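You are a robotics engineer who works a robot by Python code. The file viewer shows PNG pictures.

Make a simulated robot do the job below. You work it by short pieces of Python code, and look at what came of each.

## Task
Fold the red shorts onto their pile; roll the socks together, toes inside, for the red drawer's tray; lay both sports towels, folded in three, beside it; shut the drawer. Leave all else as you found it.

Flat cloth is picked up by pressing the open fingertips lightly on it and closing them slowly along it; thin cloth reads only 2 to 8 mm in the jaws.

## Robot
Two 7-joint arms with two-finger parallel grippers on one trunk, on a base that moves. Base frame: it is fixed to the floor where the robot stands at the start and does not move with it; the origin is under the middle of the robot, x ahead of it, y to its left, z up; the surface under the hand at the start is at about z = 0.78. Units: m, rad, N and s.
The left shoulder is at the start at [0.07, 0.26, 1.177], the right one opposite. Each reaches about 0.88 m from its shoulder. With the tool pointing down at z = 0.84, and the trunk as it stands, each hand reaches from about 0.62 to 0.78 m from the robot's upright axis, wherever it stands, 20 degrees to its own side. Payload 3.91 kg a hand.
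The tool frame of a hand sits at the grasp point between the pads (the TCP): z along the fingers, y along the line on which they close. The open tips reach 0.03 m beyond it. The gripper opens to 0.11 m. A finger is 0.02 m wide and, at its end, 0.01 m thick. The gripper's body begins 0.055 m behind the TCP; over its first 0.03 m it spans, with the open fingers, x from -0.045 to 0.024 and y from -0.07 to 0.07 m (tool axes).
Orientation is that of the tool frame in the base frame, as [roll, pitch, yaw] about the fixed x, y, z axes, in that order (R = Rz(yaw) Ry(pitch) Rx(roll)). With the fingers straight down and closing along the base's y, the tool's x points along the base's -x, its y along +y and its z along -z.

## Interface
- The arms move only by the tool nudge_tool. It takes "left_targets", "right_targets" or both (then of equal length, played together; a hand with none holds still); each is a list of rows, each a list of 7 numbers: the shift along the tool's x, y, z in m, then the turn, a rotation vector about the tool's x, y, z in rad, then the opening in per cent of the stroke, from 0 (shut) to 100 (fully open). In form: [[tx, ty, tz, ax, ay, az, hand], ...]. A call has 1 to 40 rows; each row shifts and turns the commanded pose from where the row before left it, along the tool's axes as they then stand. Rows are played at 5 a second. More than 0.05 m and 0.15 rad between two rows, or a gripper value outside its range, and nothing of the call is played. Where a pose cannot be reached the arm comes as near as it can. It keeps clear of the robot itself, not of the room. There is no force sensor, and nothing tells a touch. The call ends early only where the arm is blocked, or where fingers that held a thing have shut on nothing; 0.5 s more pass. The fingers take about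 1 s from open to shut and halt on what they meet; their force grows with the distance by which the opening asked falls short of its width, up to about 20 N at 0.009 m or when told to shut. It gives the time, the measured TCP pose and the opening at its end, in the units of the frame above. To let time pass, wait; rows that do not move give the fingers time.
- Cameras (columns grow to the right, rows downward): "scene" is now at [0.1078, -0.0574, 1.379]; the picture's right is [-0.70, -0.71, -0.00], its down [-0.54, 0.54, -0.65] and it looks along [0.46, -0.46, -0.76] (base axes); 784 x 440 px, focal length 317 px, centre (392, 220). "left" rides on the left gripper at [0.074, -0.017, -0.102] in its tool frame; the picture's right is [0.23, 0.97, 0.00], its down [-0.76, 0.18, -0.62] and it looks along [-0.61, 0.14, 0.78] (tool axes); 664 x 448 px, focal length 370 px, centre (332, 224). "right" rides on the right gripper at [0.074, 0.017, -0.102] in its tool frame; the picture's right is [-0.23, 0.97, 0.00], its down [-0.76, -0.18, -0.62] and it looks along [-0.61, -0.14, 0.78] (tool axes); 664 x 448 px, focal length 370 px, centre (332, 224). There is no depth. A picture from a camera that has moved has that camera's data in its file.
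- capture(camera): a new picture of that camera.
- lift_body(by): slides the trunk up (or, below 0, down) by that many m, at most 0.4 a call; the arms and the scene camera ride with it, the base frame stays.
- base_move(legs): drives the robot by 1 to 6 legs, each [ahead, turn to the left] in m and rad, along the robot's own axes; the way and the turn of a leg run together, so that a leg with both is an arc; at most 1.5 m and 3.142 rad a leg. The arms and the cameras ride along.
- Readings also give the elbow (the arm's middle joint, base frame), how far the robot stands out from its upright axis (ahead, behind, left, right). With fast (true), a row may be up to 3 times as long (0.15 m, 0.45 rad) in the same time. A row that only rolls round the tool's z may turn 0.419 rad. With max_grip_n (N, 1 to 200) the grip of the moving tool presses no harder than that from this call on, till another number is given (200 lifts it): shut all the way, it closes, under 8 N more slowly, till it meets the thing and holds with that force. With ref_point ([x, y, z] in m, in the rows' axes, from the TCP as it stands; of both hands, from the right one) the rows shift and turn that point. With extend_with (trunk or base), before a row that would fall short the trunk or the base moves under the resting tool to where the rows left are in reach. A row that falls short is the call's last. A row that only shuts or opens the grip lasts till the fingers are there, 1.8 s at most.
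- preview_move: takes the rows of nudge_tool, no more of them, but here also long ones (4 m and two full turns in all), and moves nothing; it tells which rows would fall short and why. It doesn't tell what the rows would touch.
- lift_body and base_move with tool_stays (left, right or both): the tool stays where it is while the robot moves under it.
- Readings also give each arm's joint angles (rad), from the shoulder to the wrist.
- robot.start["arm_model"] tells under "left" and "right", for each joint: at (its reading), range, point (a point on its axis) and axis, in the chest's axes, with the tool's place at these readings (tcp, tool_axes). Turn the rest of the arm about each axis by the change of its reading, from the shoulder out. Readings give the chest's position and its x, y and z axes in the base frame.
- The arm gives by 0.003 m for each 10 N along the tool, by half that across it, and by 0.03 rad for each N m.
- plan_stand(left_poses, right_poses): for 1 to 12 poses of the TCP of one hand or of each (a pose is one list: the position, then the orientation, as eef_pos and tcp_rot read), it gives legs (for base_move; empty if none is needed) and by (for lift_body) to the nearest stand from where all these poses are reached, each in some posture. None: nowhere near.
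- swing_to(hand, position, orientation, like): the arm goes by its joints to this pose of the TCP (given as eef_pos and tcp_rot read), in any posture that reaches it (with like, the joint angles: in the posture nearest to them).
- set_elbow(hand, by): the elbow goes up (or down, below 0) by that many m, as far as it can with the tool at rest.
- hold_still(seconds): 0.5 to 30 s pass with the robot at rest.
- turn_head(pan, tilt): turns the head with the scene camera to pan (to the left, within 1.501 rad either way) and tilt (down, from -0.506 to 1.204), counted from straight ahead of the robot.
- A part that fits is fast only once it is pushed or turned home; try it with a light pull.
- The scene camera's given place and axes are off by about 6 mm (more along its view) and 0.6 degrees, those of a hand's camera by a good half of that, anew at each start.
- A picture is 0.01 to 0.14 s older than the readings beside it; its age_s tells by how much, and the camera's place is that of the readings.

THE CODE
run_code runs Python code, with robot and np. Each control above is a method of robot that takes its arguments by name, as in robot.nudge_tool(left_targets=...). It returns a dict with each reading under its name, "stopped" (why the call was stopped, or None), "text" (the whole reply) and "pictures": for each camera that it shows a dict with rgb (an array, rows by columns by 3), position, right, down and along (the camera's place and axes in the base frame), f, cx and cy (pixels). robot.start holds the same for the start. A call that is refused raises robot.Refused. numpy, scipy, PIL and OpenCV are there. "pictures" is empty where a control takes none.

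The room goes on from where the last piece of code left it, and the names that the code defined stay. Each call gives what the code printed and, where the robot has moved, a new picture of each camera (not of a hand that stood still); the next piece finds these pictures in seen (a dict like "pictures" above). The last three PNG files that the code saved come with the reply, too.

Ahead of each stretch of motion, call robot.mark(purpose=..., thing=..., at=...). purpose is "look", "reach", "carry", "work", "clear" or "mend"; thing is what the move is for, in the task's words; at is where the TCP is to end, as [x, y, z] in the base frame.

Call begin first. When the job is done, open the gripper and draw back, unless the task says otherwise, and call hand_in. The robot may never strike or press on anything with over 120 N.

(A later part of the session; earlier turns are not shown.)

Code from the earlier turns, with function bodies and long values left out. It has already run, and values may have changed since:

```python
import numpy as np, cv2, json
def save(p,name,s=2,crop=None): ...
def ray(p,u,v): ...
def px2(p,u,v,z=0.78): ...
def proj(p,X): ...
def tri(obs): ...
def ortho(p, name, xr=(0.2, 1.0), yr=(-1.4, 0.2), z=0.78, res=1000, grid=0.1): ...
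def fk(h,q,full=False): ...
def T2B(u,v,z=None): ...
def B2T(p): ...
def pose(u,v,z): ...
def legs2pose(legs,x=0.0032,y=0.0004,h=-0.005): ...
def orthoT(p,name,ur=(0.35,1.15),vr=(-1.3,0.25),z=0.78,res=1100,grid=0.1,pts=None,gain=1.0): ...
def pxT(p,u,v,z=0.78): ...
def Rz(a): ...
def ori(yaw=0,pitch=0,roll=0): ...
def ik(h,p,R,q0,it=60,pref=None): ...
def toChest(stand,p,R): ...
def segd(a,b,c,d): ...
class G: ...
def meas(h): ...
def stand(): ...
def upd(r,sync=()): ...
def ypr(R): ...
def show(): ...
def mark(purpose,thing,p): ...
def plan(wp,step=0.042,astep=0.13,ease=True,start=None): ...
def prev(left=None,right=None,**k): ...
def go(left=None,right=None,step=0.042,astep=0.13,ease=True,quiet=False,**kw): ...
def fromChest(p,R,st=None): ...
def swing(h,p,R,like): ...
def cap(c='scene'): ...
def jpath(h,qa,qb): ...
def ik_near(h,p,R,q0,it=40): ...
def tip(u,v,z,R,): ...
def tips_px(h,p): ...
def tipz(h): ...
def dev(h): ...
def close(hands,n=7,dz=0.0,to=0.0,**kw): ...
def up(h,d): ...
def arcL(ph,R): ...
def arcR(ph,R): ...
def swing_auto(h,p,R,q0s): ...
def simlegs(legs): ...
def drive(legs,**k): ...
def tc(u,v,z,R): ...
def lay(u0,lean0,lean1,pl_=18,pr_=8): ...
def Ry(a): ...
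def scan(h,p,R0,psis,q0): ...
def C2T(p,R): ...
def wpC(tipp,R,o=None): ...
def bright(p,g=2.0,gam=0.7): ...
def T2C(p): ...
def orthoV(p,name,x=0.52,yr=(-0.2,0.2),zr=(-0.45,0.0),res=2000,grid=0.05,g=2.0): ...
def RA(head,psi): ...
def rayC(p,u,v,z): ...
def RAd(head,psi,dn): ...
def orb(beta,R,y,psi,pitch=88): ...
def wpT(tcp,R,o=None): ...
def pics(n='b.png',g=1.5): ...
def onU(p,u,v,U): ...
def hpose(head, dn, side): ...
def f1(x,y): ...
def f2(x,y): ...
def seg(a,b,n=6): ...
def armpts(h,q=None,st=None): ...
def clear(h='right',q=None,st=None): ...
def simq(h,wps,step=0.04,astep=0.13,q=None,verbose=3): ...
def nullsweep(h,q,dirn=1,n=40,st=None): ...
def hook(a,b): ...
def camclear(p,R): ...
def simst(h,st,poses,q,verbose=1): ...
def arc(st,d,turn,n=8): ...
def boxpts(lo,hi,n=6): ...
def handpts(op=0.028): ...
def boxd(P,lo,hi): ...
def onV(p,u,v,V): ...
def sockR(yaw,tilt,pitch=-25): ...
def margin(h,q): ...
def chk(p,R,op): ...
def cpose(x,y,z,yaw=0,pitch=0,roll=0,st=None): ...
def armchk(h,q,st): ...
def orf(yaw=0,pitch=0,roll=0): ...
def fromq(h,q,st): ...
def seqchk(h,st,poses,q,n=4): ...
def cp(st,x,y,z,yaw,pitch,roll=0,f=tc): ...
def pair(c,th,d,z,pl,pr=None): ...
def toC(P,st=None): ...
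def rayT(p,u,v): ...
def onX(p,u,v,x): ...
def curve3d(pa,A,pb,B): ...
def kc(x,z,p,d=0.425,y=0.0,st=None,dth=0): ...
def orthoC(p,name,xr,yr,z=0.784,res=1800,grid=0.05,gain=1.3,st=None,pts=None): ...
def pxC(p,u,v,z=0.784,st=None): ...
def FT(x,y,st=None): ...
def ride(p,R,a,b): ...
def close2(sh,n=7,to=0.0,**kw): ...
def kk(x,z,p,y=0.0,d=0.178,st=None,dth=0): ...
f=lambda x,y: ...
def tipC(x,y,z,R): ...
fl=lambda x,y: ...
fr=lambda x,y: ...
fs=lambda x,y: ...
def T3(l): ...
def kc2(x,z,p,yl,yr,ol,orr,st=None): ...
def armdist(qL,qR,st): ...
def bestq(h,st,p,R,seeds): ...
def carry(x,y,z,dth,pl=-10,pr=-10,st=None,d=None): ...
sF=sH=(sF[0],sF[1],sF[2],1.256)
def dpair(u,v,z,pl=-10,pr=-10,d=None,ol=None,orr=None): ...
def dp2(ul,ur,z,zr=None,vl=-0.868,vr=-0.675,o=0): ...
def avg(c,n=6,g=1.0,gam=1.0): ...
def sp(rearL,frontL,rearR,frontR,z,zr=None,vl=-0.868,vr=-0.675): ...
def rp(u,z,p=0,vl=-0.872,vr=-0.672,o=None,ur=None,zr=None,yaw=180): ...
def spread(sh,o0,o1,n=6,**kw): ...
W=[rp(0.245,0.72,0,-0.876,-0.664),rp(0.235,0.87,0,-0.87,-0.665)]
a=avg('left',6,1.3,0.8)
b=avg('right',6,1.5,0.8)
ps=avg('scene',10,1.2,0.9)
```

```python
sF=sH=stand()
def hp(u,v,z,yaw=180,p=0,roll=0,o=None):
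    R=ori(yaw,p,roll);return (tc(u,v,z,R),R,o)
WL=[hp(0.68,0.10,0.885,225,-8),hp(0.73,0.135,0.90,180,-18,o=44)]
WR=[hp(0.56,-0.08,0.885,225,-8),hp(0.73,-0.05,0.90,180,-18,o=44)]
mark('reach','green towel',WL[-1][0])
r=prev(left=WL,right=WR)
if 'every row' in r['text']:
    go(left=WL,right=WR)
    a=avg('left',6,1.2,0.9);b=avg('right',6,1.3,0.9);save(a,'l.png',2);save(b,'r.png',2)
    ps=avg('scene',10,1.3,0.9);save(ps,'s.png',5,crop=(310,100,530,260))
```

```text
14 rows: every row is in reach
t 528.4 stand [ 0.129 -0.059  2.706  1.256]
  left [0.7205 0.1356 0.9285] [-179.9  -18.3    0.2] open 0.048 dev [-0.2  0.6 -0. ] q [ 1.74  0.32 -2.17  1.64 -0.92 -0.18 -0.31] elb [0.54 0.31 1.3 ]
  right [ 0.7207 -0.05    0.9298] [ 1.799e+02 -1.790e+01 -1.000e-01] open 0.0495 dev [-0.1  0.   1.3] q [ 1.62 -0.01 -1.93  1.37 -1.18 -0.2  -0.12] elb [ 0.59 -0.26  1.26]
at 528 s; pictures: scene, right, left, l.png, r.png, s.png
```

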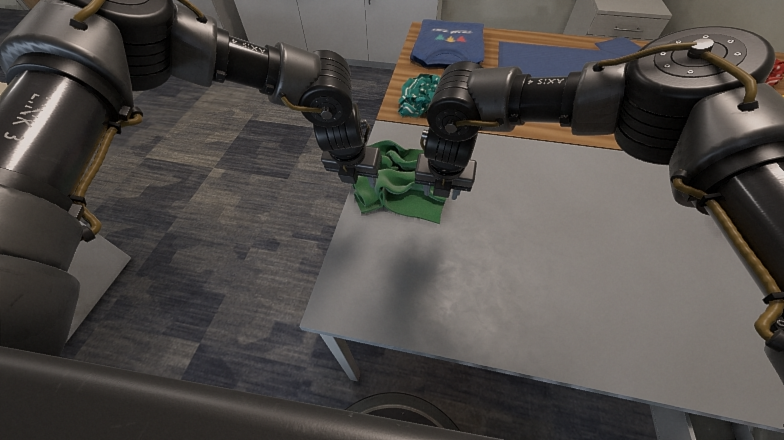

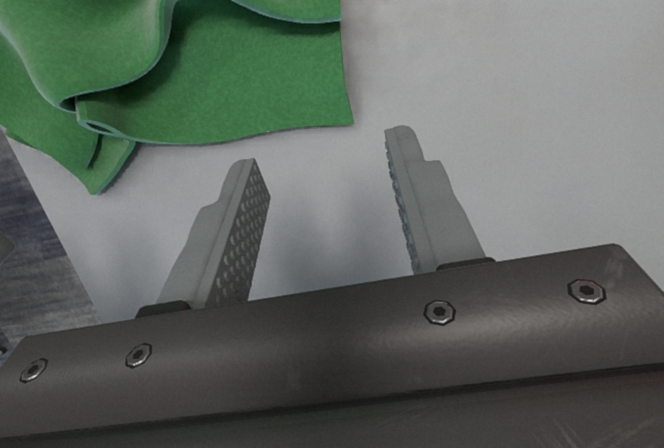

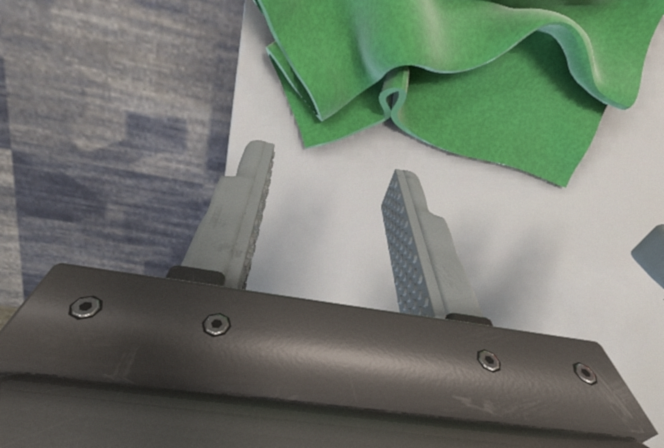

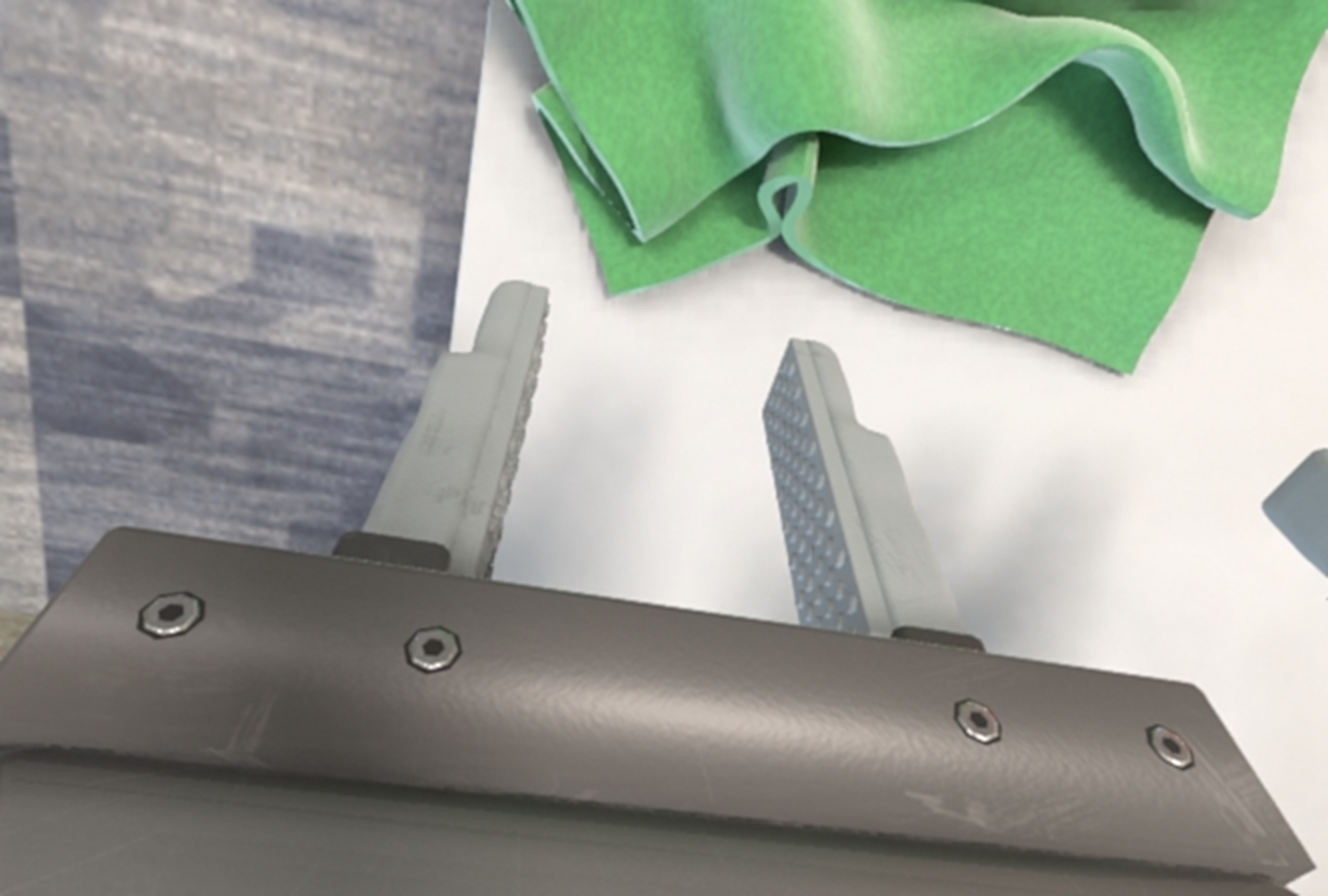

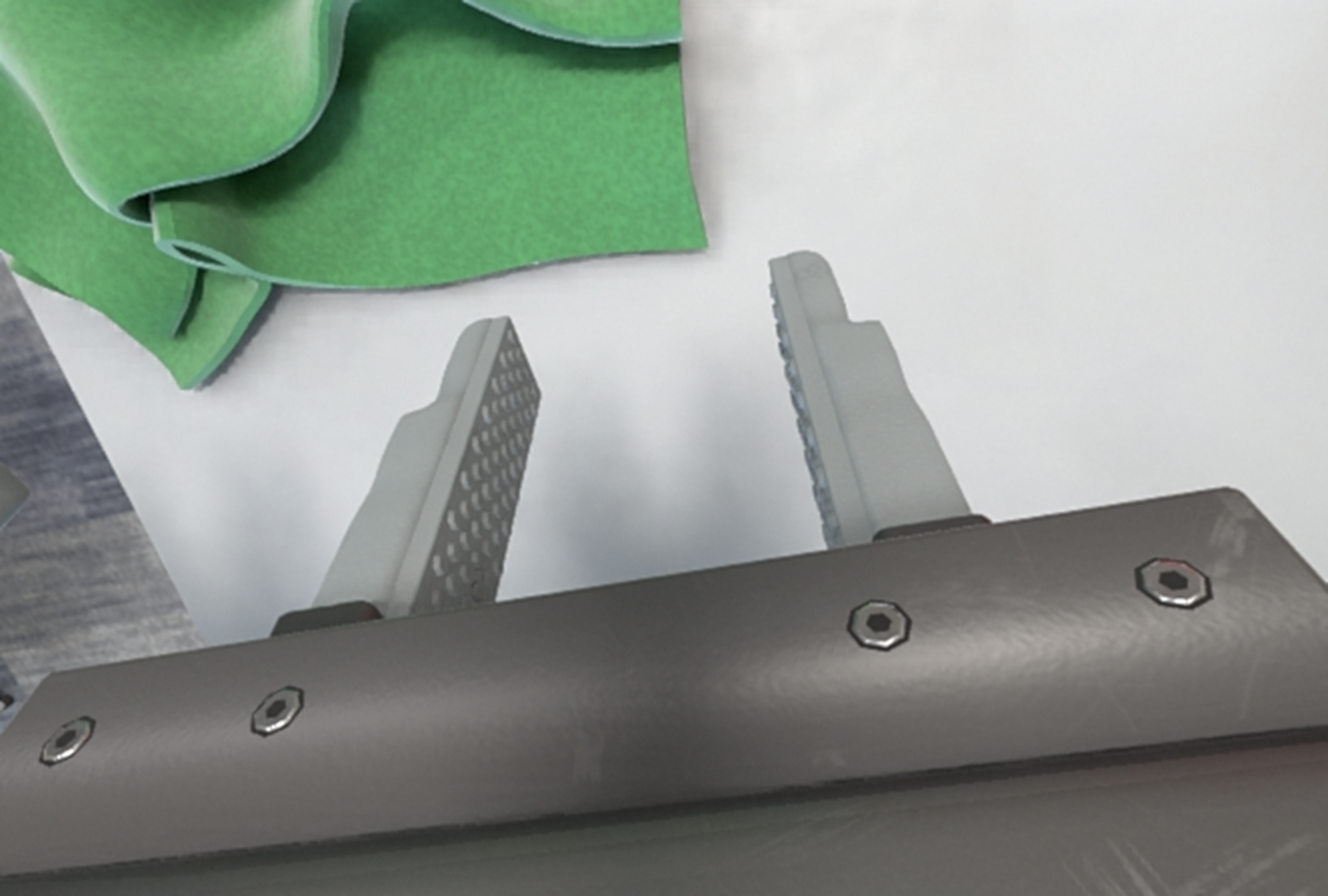

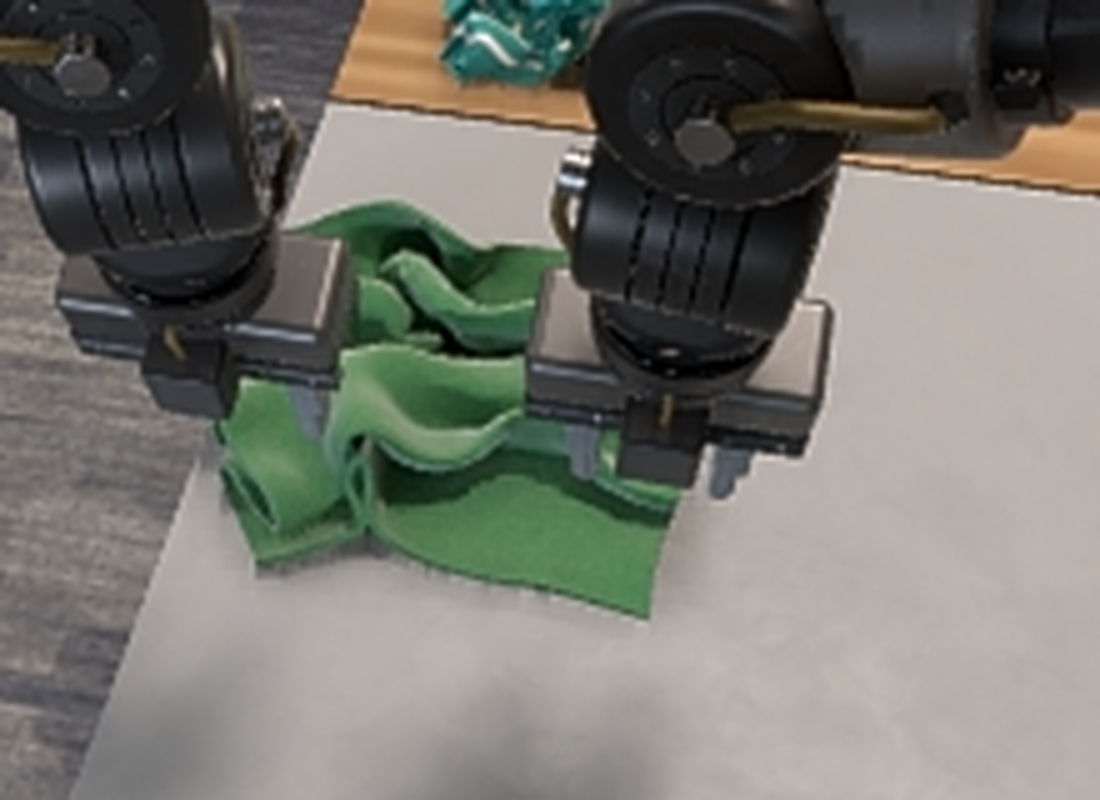

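```python
def T3(nm,*obs):
    X,e=tri(list(obs));print(nm,B2T(X).round(3),e)
T3('NL',(a,610/2,295/2),(b,186/2,388/2))
T3('NR',(a,1130/2,373/2),(b,707/2,247/2))
T3('pleat tip L',(a,641/2,238/2),(b,176/2,337/2))
T3('loop top',(a,785/2,178/2),(b,160/2,242/2))
T3('loop foot L',(a,772/2,238/2),(b,268/2,287/2))
T3('pleat R end',(a,1260/2,217/2),(b,681/2,42/2))
orthoT(a,'o.png',ur=(0.68,0.88),vr=(-0.1,0.22),z=0.785,res=3500,grid=0.02)
```

```text
NL [0.722 0.143 0.798] [array([ 1. , -4.4]), array([1.2, 3.9])]
NR [ 0.732 -0.057  0.788] [array([ 1. , -2.6]), array([0.6, 3. ])]
pleat tip L [0.742 0.137 0.799] [array([ 0.8, -3.4]), array([1.1, 3. ])]
loop top [0.77  0.103 0.831] [array([ 2.1, -6.9]), array([2.8, 6.2])]
loop foot L [0.751 0.095 0.8  ] [array([ 1. , -3.7]), array([1.2, 3.4])]
pleat R end [ 0.792 -0.061  0.808] [array([ 1.6, -2.7]), array([0.6, 3.4])]
at 528 s; pictures: o.png
```

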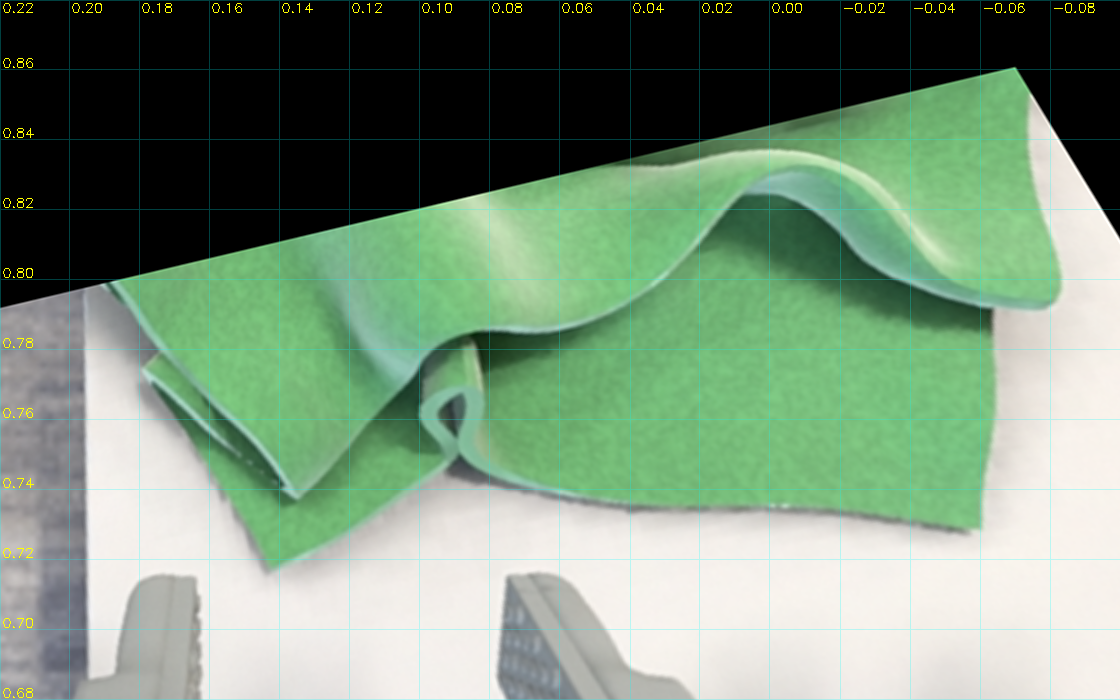

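```python
WL=[hp(0.733,0.121,0.85,203,-4,o=37),hp(0.735,0.1165,0.815,211,0,o=37)]
WR=[hp(0.735,-0.062,0.86,178,-8,o=42),hp(0.738,-0.066,0.83,176,0,o=42)]
mark('reach','green towel',WL[-1][0])
r=prev(left=WL,right=WR,step=0.03)
if 'every row' in r['text']:
    go(left=WL,right=WR,step=0.03)
    a=avg('left',8,1.2,0.9);save(a,'l.png',2)
    orthoT(a,'o.png',ur=(0.69,0.81),vr=(0.04,0.2),z=0.79,res=7000,grid=0.01)
```

```text
6 rows: every row is in reach
t 530.1 stand [ 0.129 -0.059  2.706  1.256]
  left [0.734  0.1162 0.845 ] [-1.489e+02 -1.000e-01  1.000e-01] open 0.0408 dev [-1.  -0.3  0. ] q [ 1.51  0.12 -2.12  1.06 -1.05  0.21 -0.07] elb [0.56 0.24 1.22]
  right [ 0.7373 -0.0646  0.8612] [ 1.761e+02 -1.000e-01  0.000e+00] open 0.0465 dev [-0.7  1.4  1.2] q [ 1.47 -0.13 -2.02  0.81 -1.18  0.22 -0.44] elb [ 0.58 -0.22  1.21]
at 530 s; pictures: scene, right, left, l.png, o.png
```

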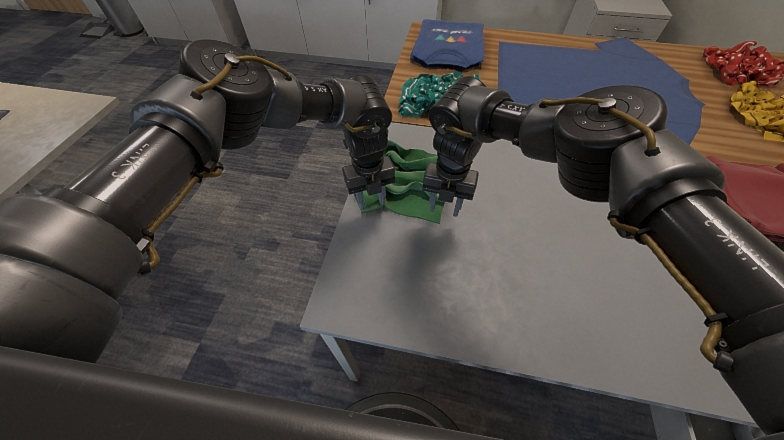

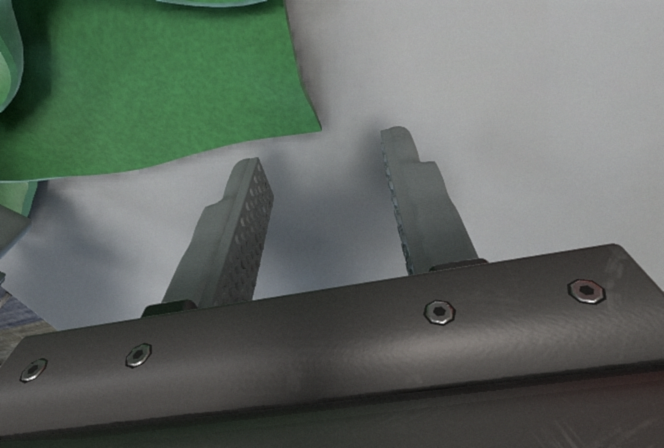

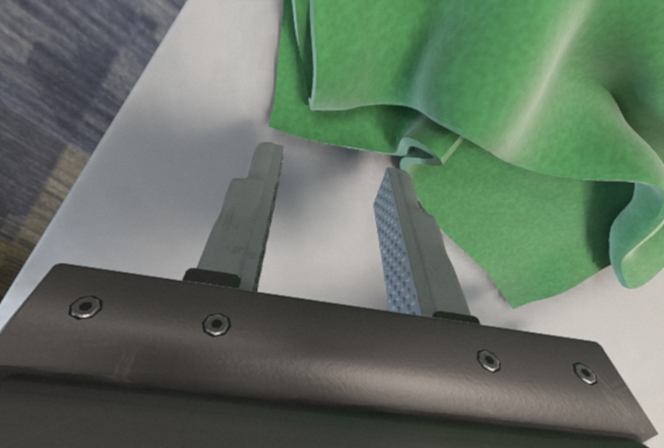

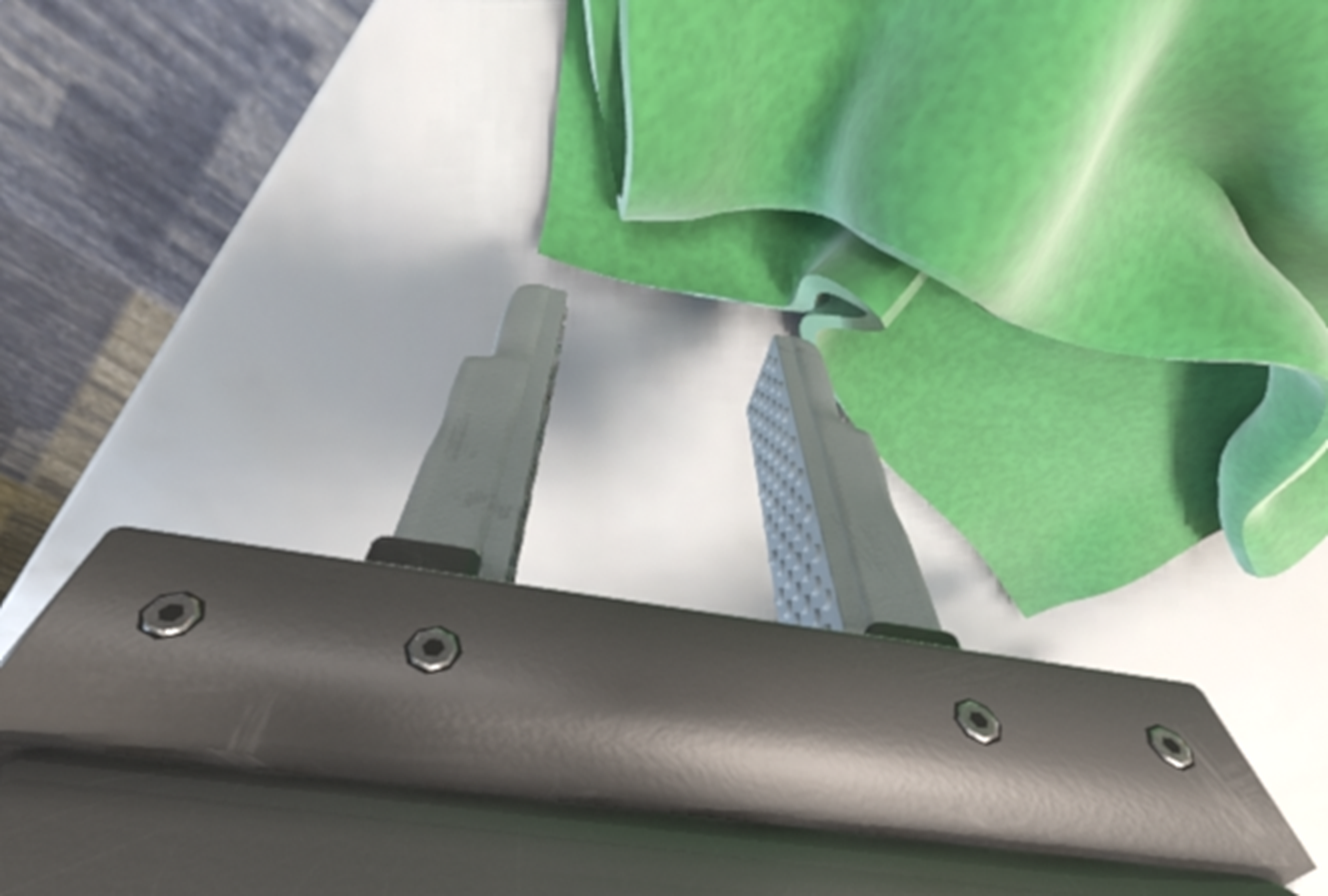

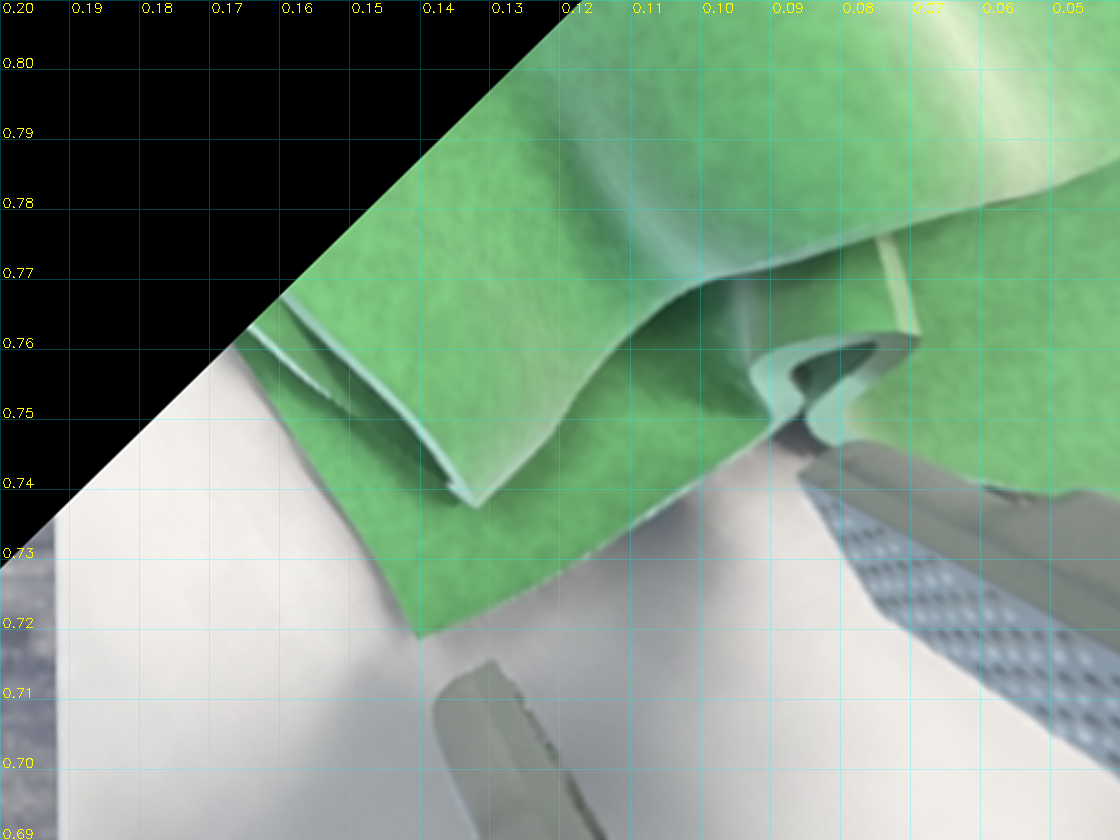

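```python
p,R=meas('left')
def inH(P,h='left'):
    p,R=meas(h);return (R.T@(np.array(P)-p)).round(4)
for nm,x,y,z in (('outer fing',567,291,0.815),('inner fing',778,336,0.815),('inner fing near',748,410,0.815),('corner',539,252,0.789),('corner',539,252,0.784),('edge',700,295,0.786),('foot',795,306,0.79),('pleat',622,219,0.793),('pleat',622,219,0.80),('pleat2',750,209,0.80)):
    print(nm,inH(pxT(a,x/2,y/2,z)))
```

```text
outer fing [ 0.0045 -0.0202  0.03  ]
inner fing [0.0043 0.0231 0.03  ]
inner fing near [-0.0148  0.0227  0.03  ]
corner [-0.0009 -0.0285  0.056 ]
corner [-0.0033 -0.0289  0.0609]
edge [-0.0044  0.0101  0.059 ]
foot [-0.0001  0.032   0.0551]
pleat [ 0.0124 -0.0119  0.052 ]
pleat [ 0.0152 -0.0121  0.045 ]
pleat2 [0.0231 0.0127 0.0451]
at 530 s; pictures: none, as the robot has not moved
```

```python
p0,R0=G.cmd['left'];q=p0+R0[:,0]*0.0042
go(left=[(np.array([q[0],q[1],0.825]),R0,37),(np.array([q[0],q[1],0.8118]),R0,37)],step=0.012,quiet=True)
print(dev('left'),tipz('left'))
a0=avg('left',4,1.2,0.9);save(a0,'l0.png',3,crop=(200,60,500,280))
```

```text
[ 0.1 -0.3  2.3] [np.float64(0.7839468633176107), np.float64(0.7841149950246088)]
at 531 s; pictures: scene, left, l0.png
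```

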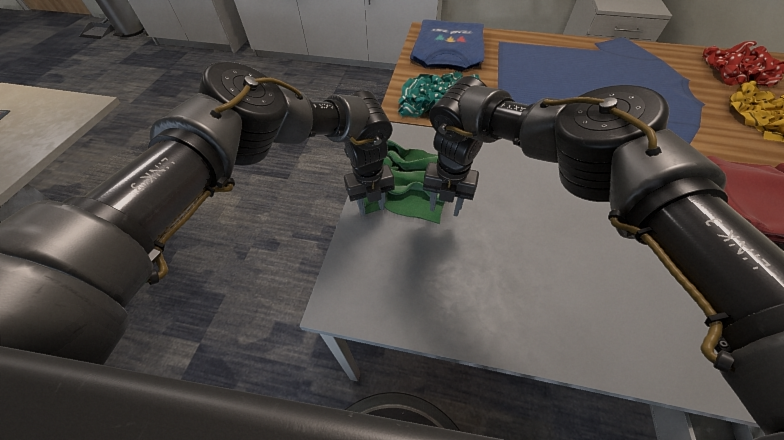

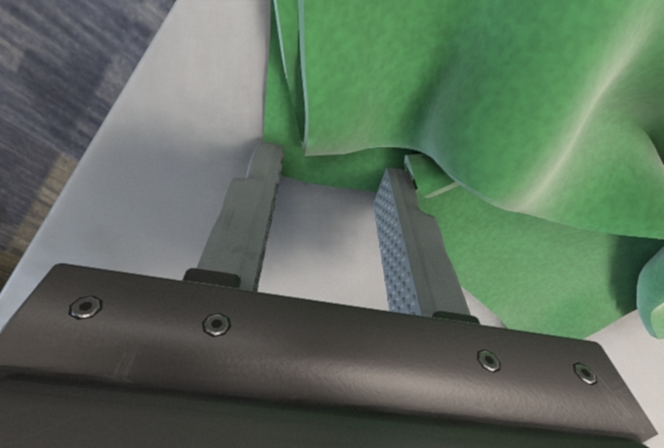

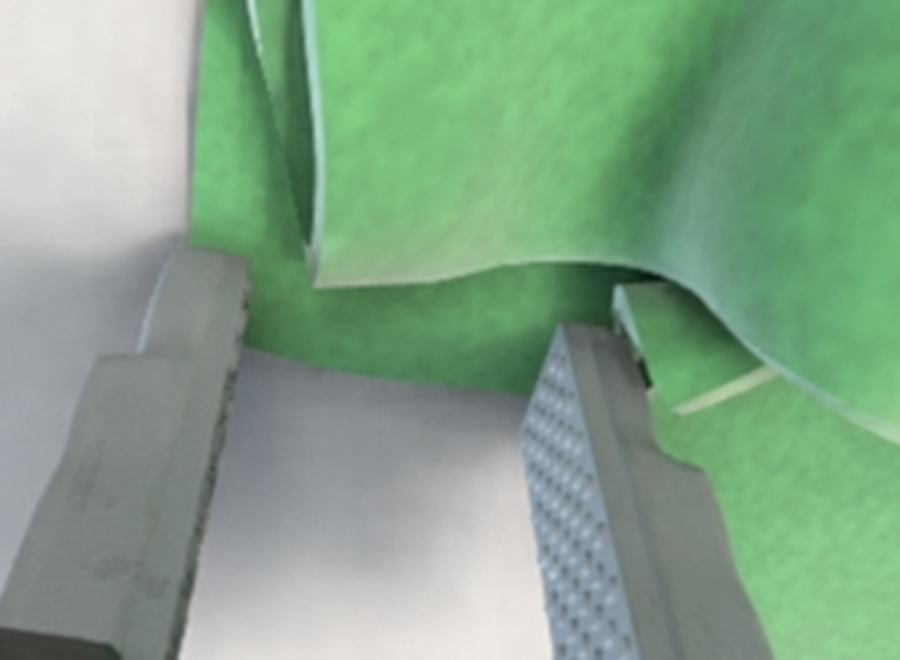

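```python
close2({'left':(0,0,0.0003)},n=6)
a0=avg('left',4,1.2,0.9);save(a0,'l0.png',3,crop=(200,60,500,280))
```

```text
closed [('left', 0.0072, array([ 0.2, -0.5,  2. ]))]
at 539 s; pictures: scene, left, l0.png
```

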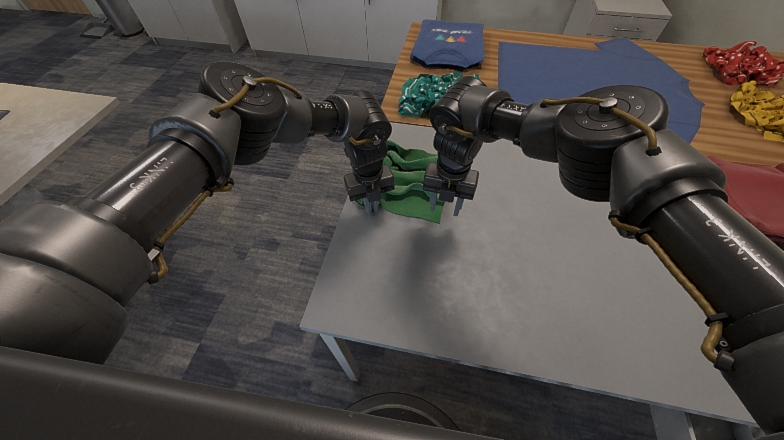

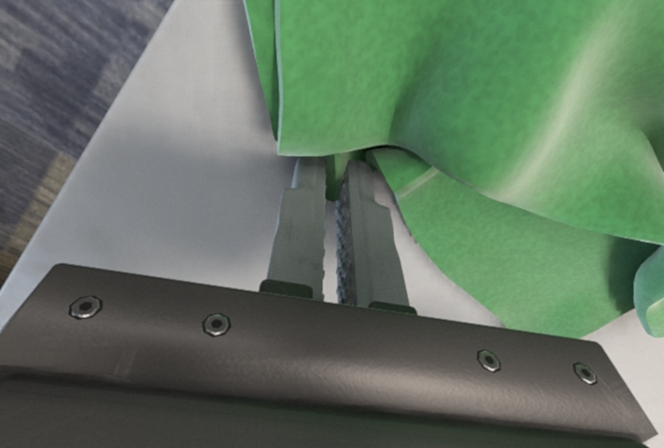

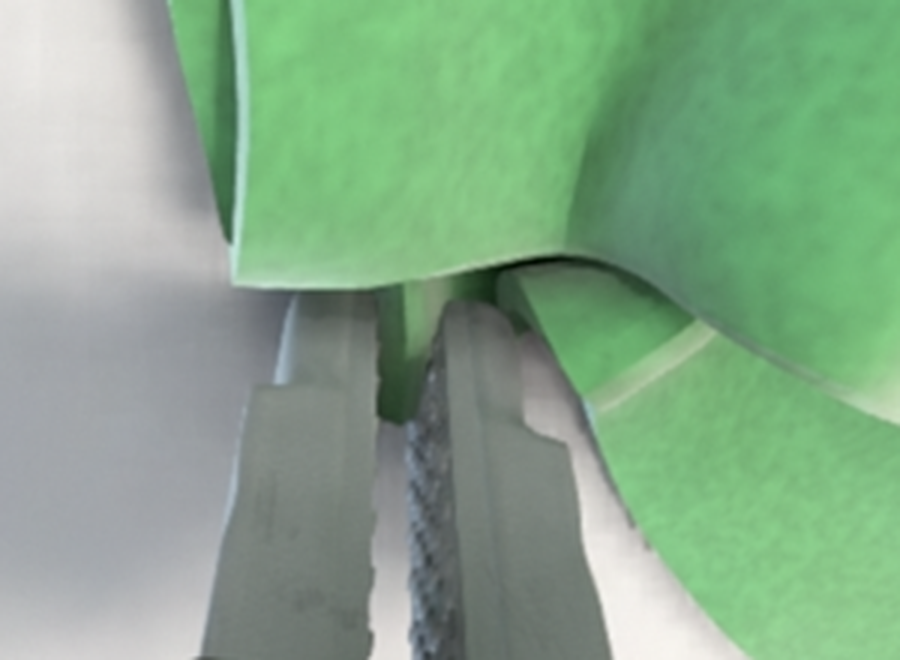

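```python
WL=[hp(0.732,0.128,0.794,205,0,o=0),hp(0.727,0.162,0.803,183,0,o=0)]
WR=[hp(0.739,-0.055,0.82,176,0,o=42),hp(0.740,-0.027,0.803,176,0,o=42)]
mark('reach','green towel',WR[-1][0])
r=prev(left=WL,right=WR,step=0.02)
if 'every row' in r['text']:
    go(left=WL,right=WR,step=0.02)
    a=avg('left',4,1.2,0.9);b=avg('right',6,1.3,0.9);save(a,'l.png',2);save(b,'r.png',2)
```

```text
5 rows: every row is in reach
t 540.5 stand [ 0.129 -0.059  2.706  1.256]
  left [0.7269 0.1616 0.8335] [-1.77e+02 -0.00e+00  1.00e-01] open 0.0042 dev [-0.1 -0.4  0.5] q [ 1.53  0.21 -2.2   1.14 -0.96  0.22 -0.56] elb [0.56 0.27 1.22]
  right [ 0.7403 -0.0262  0.8349] [ 1.761e+02 -1.000e-01  0.000e+00] open 0.0465 dev [0.3 0.8 1.9] q [ 1.38 -0.35 -2.21  0.43 -1.13  0.42 -0.51] elb [ 0.54 -0.15  1.17]
at 541 s; pictures: scene, right, left, l.png, r.png
```

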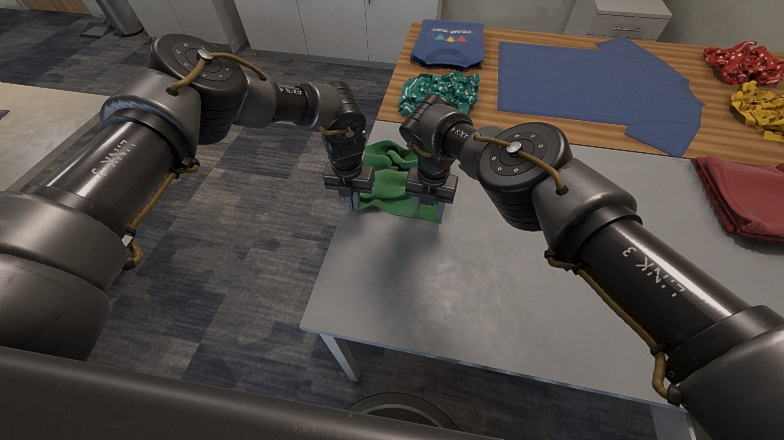

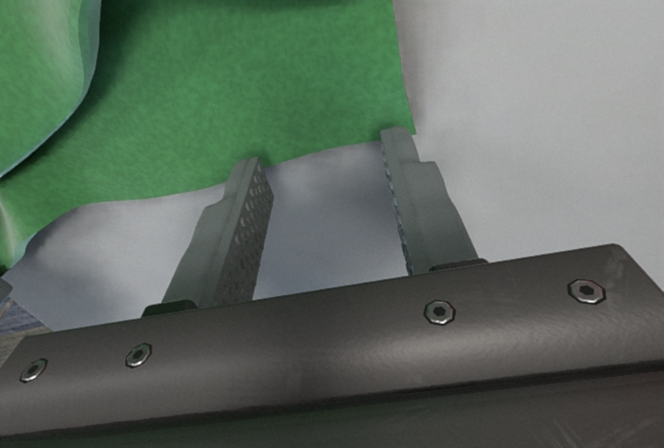

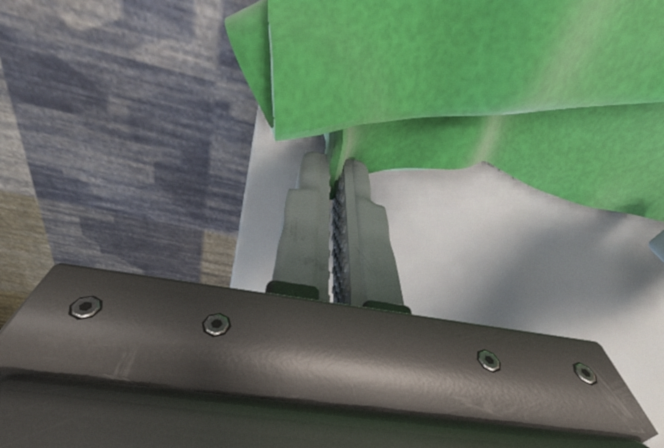

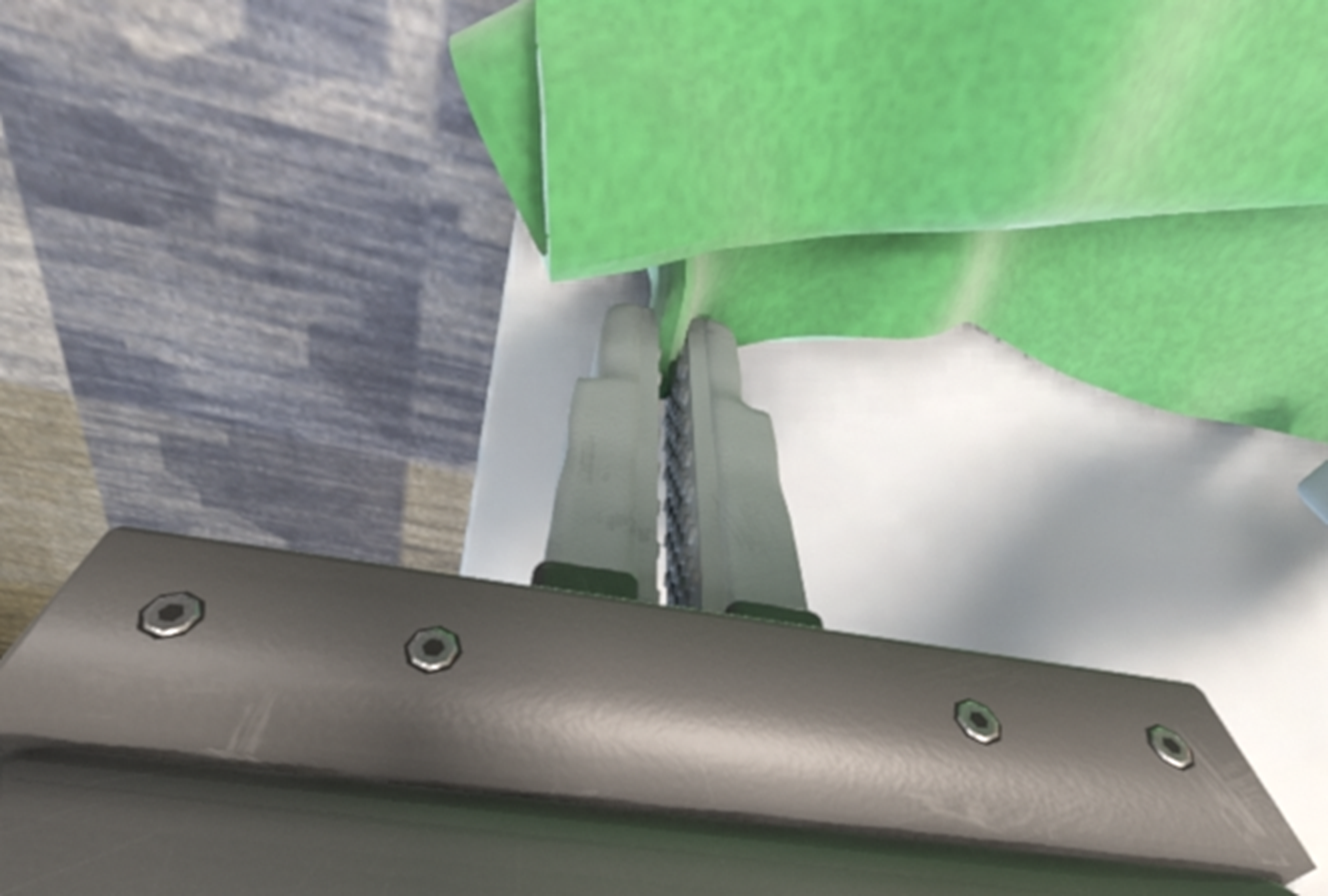

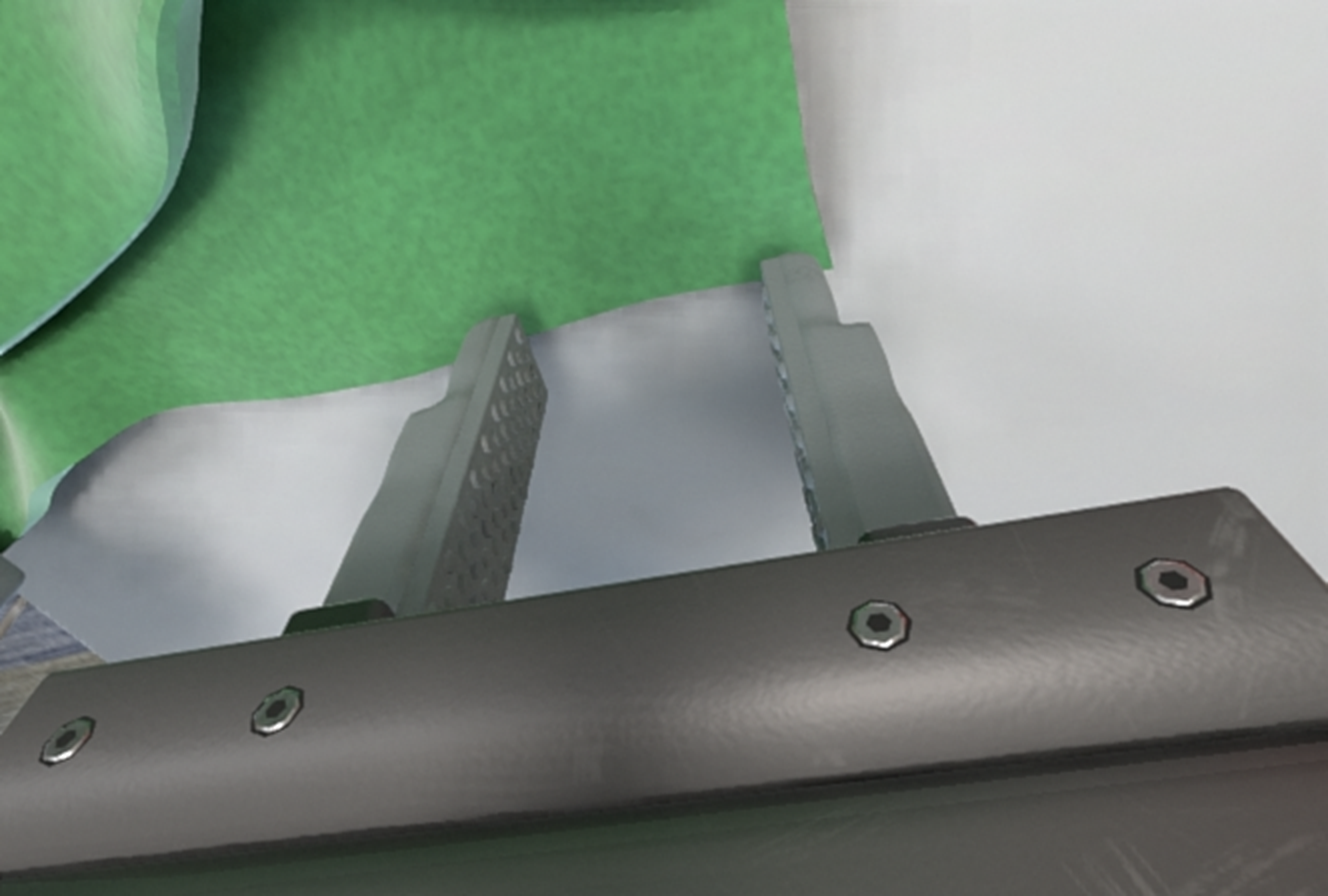

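```python
for nm,x,y,z in (('fing in',515,316,0.805),('fing out',762,263,0.805),('corner',831,268,0.784),('edge',650,302,0.784),('edge',450,365,0.784)):
    P=pxT(b,x/2,y/2,z);print(nm,P.round(4),inH(P,'right'))
R=ori(176,-12)
WR=[(tip(0.737,-0.0255,0.792,R),R,42),(tip(0.737,-0.0255,0.7815,R),R,42)]
r=prev(right=WR,step=0.012)
```

```text
fing in [0.7528 0.0019 0.805 ] [ 0.0105 -0.0289  0.0299]
fing out [ 0.7495 -0.0478  0.805 ] [0.0106 0.021  0.0299]
corner [ 0.7339 -0.0622  0.784 ] [-0.004   0.0364  0.0509]
edge [ 0.7377 -0.0213  0.784 ] [-0.003  -0.0047  0.0509]
edge [0.7357 0.0304 0.784 ] [-0.0085 -0.0561  0.0509]
4 rows: every row is in reach
at 541 s; pictures: scene
```

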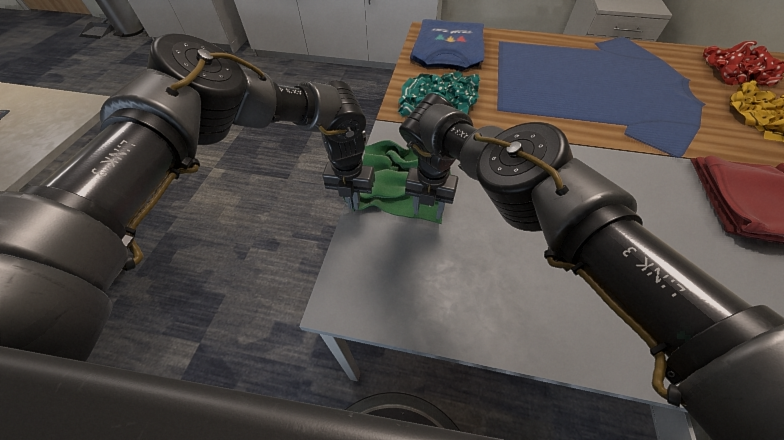

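```python
WR=[(tip(0.743,-0.029,0.792,R),R,42),(tip(0.7435,-0.029,0.7812,R),R,42)]
r=prev(right=WR,step=0.012)
if 'every row' in r['text']:
    go(right=WR,step=0.012,quiet=True);print(dev('right'),tipz('right'))
    if dev('right')[2]>0.8:
        close2({'right':(0,0.004,0.0)},n=6)
    show();b=avg('right',6,1.3,0.9);save(b,'r.png',2)
```

```text
4 rows: every row is in reach
[0.2 0.8 2.4] [np.float64(0.7835676829776185), np.float64(0.7835467896672769)]
closed [('right', 0.0102, array([0.7, 0.7, 2.4]))]
t 544.7 stand [ 0.129 -0.059  2.706  1.256]
  left [0.7267 0.1617 0.8334] [-1.769e+02 -0.000e+00  1.000e-01] open 0.0042 dev [-0.3 -0.3  0.4] q [ 1.53  0.21 -2.2   1.14 -0.96  0.22 -0.56] elb [0.56 0.27 1.22]
  right [ 0.7477 -0.0246  0.815 ] [175.8 -12.5   0. ] open 0.0102 dev [0.7 0.7 2.4] q [ 1.37 -0.22 -2.04  0.75 -1.05 -0.04 -0.38] elb [ 0.56 -0.19  1.17]
at 545 s; pictures: scene, right, r.png
```

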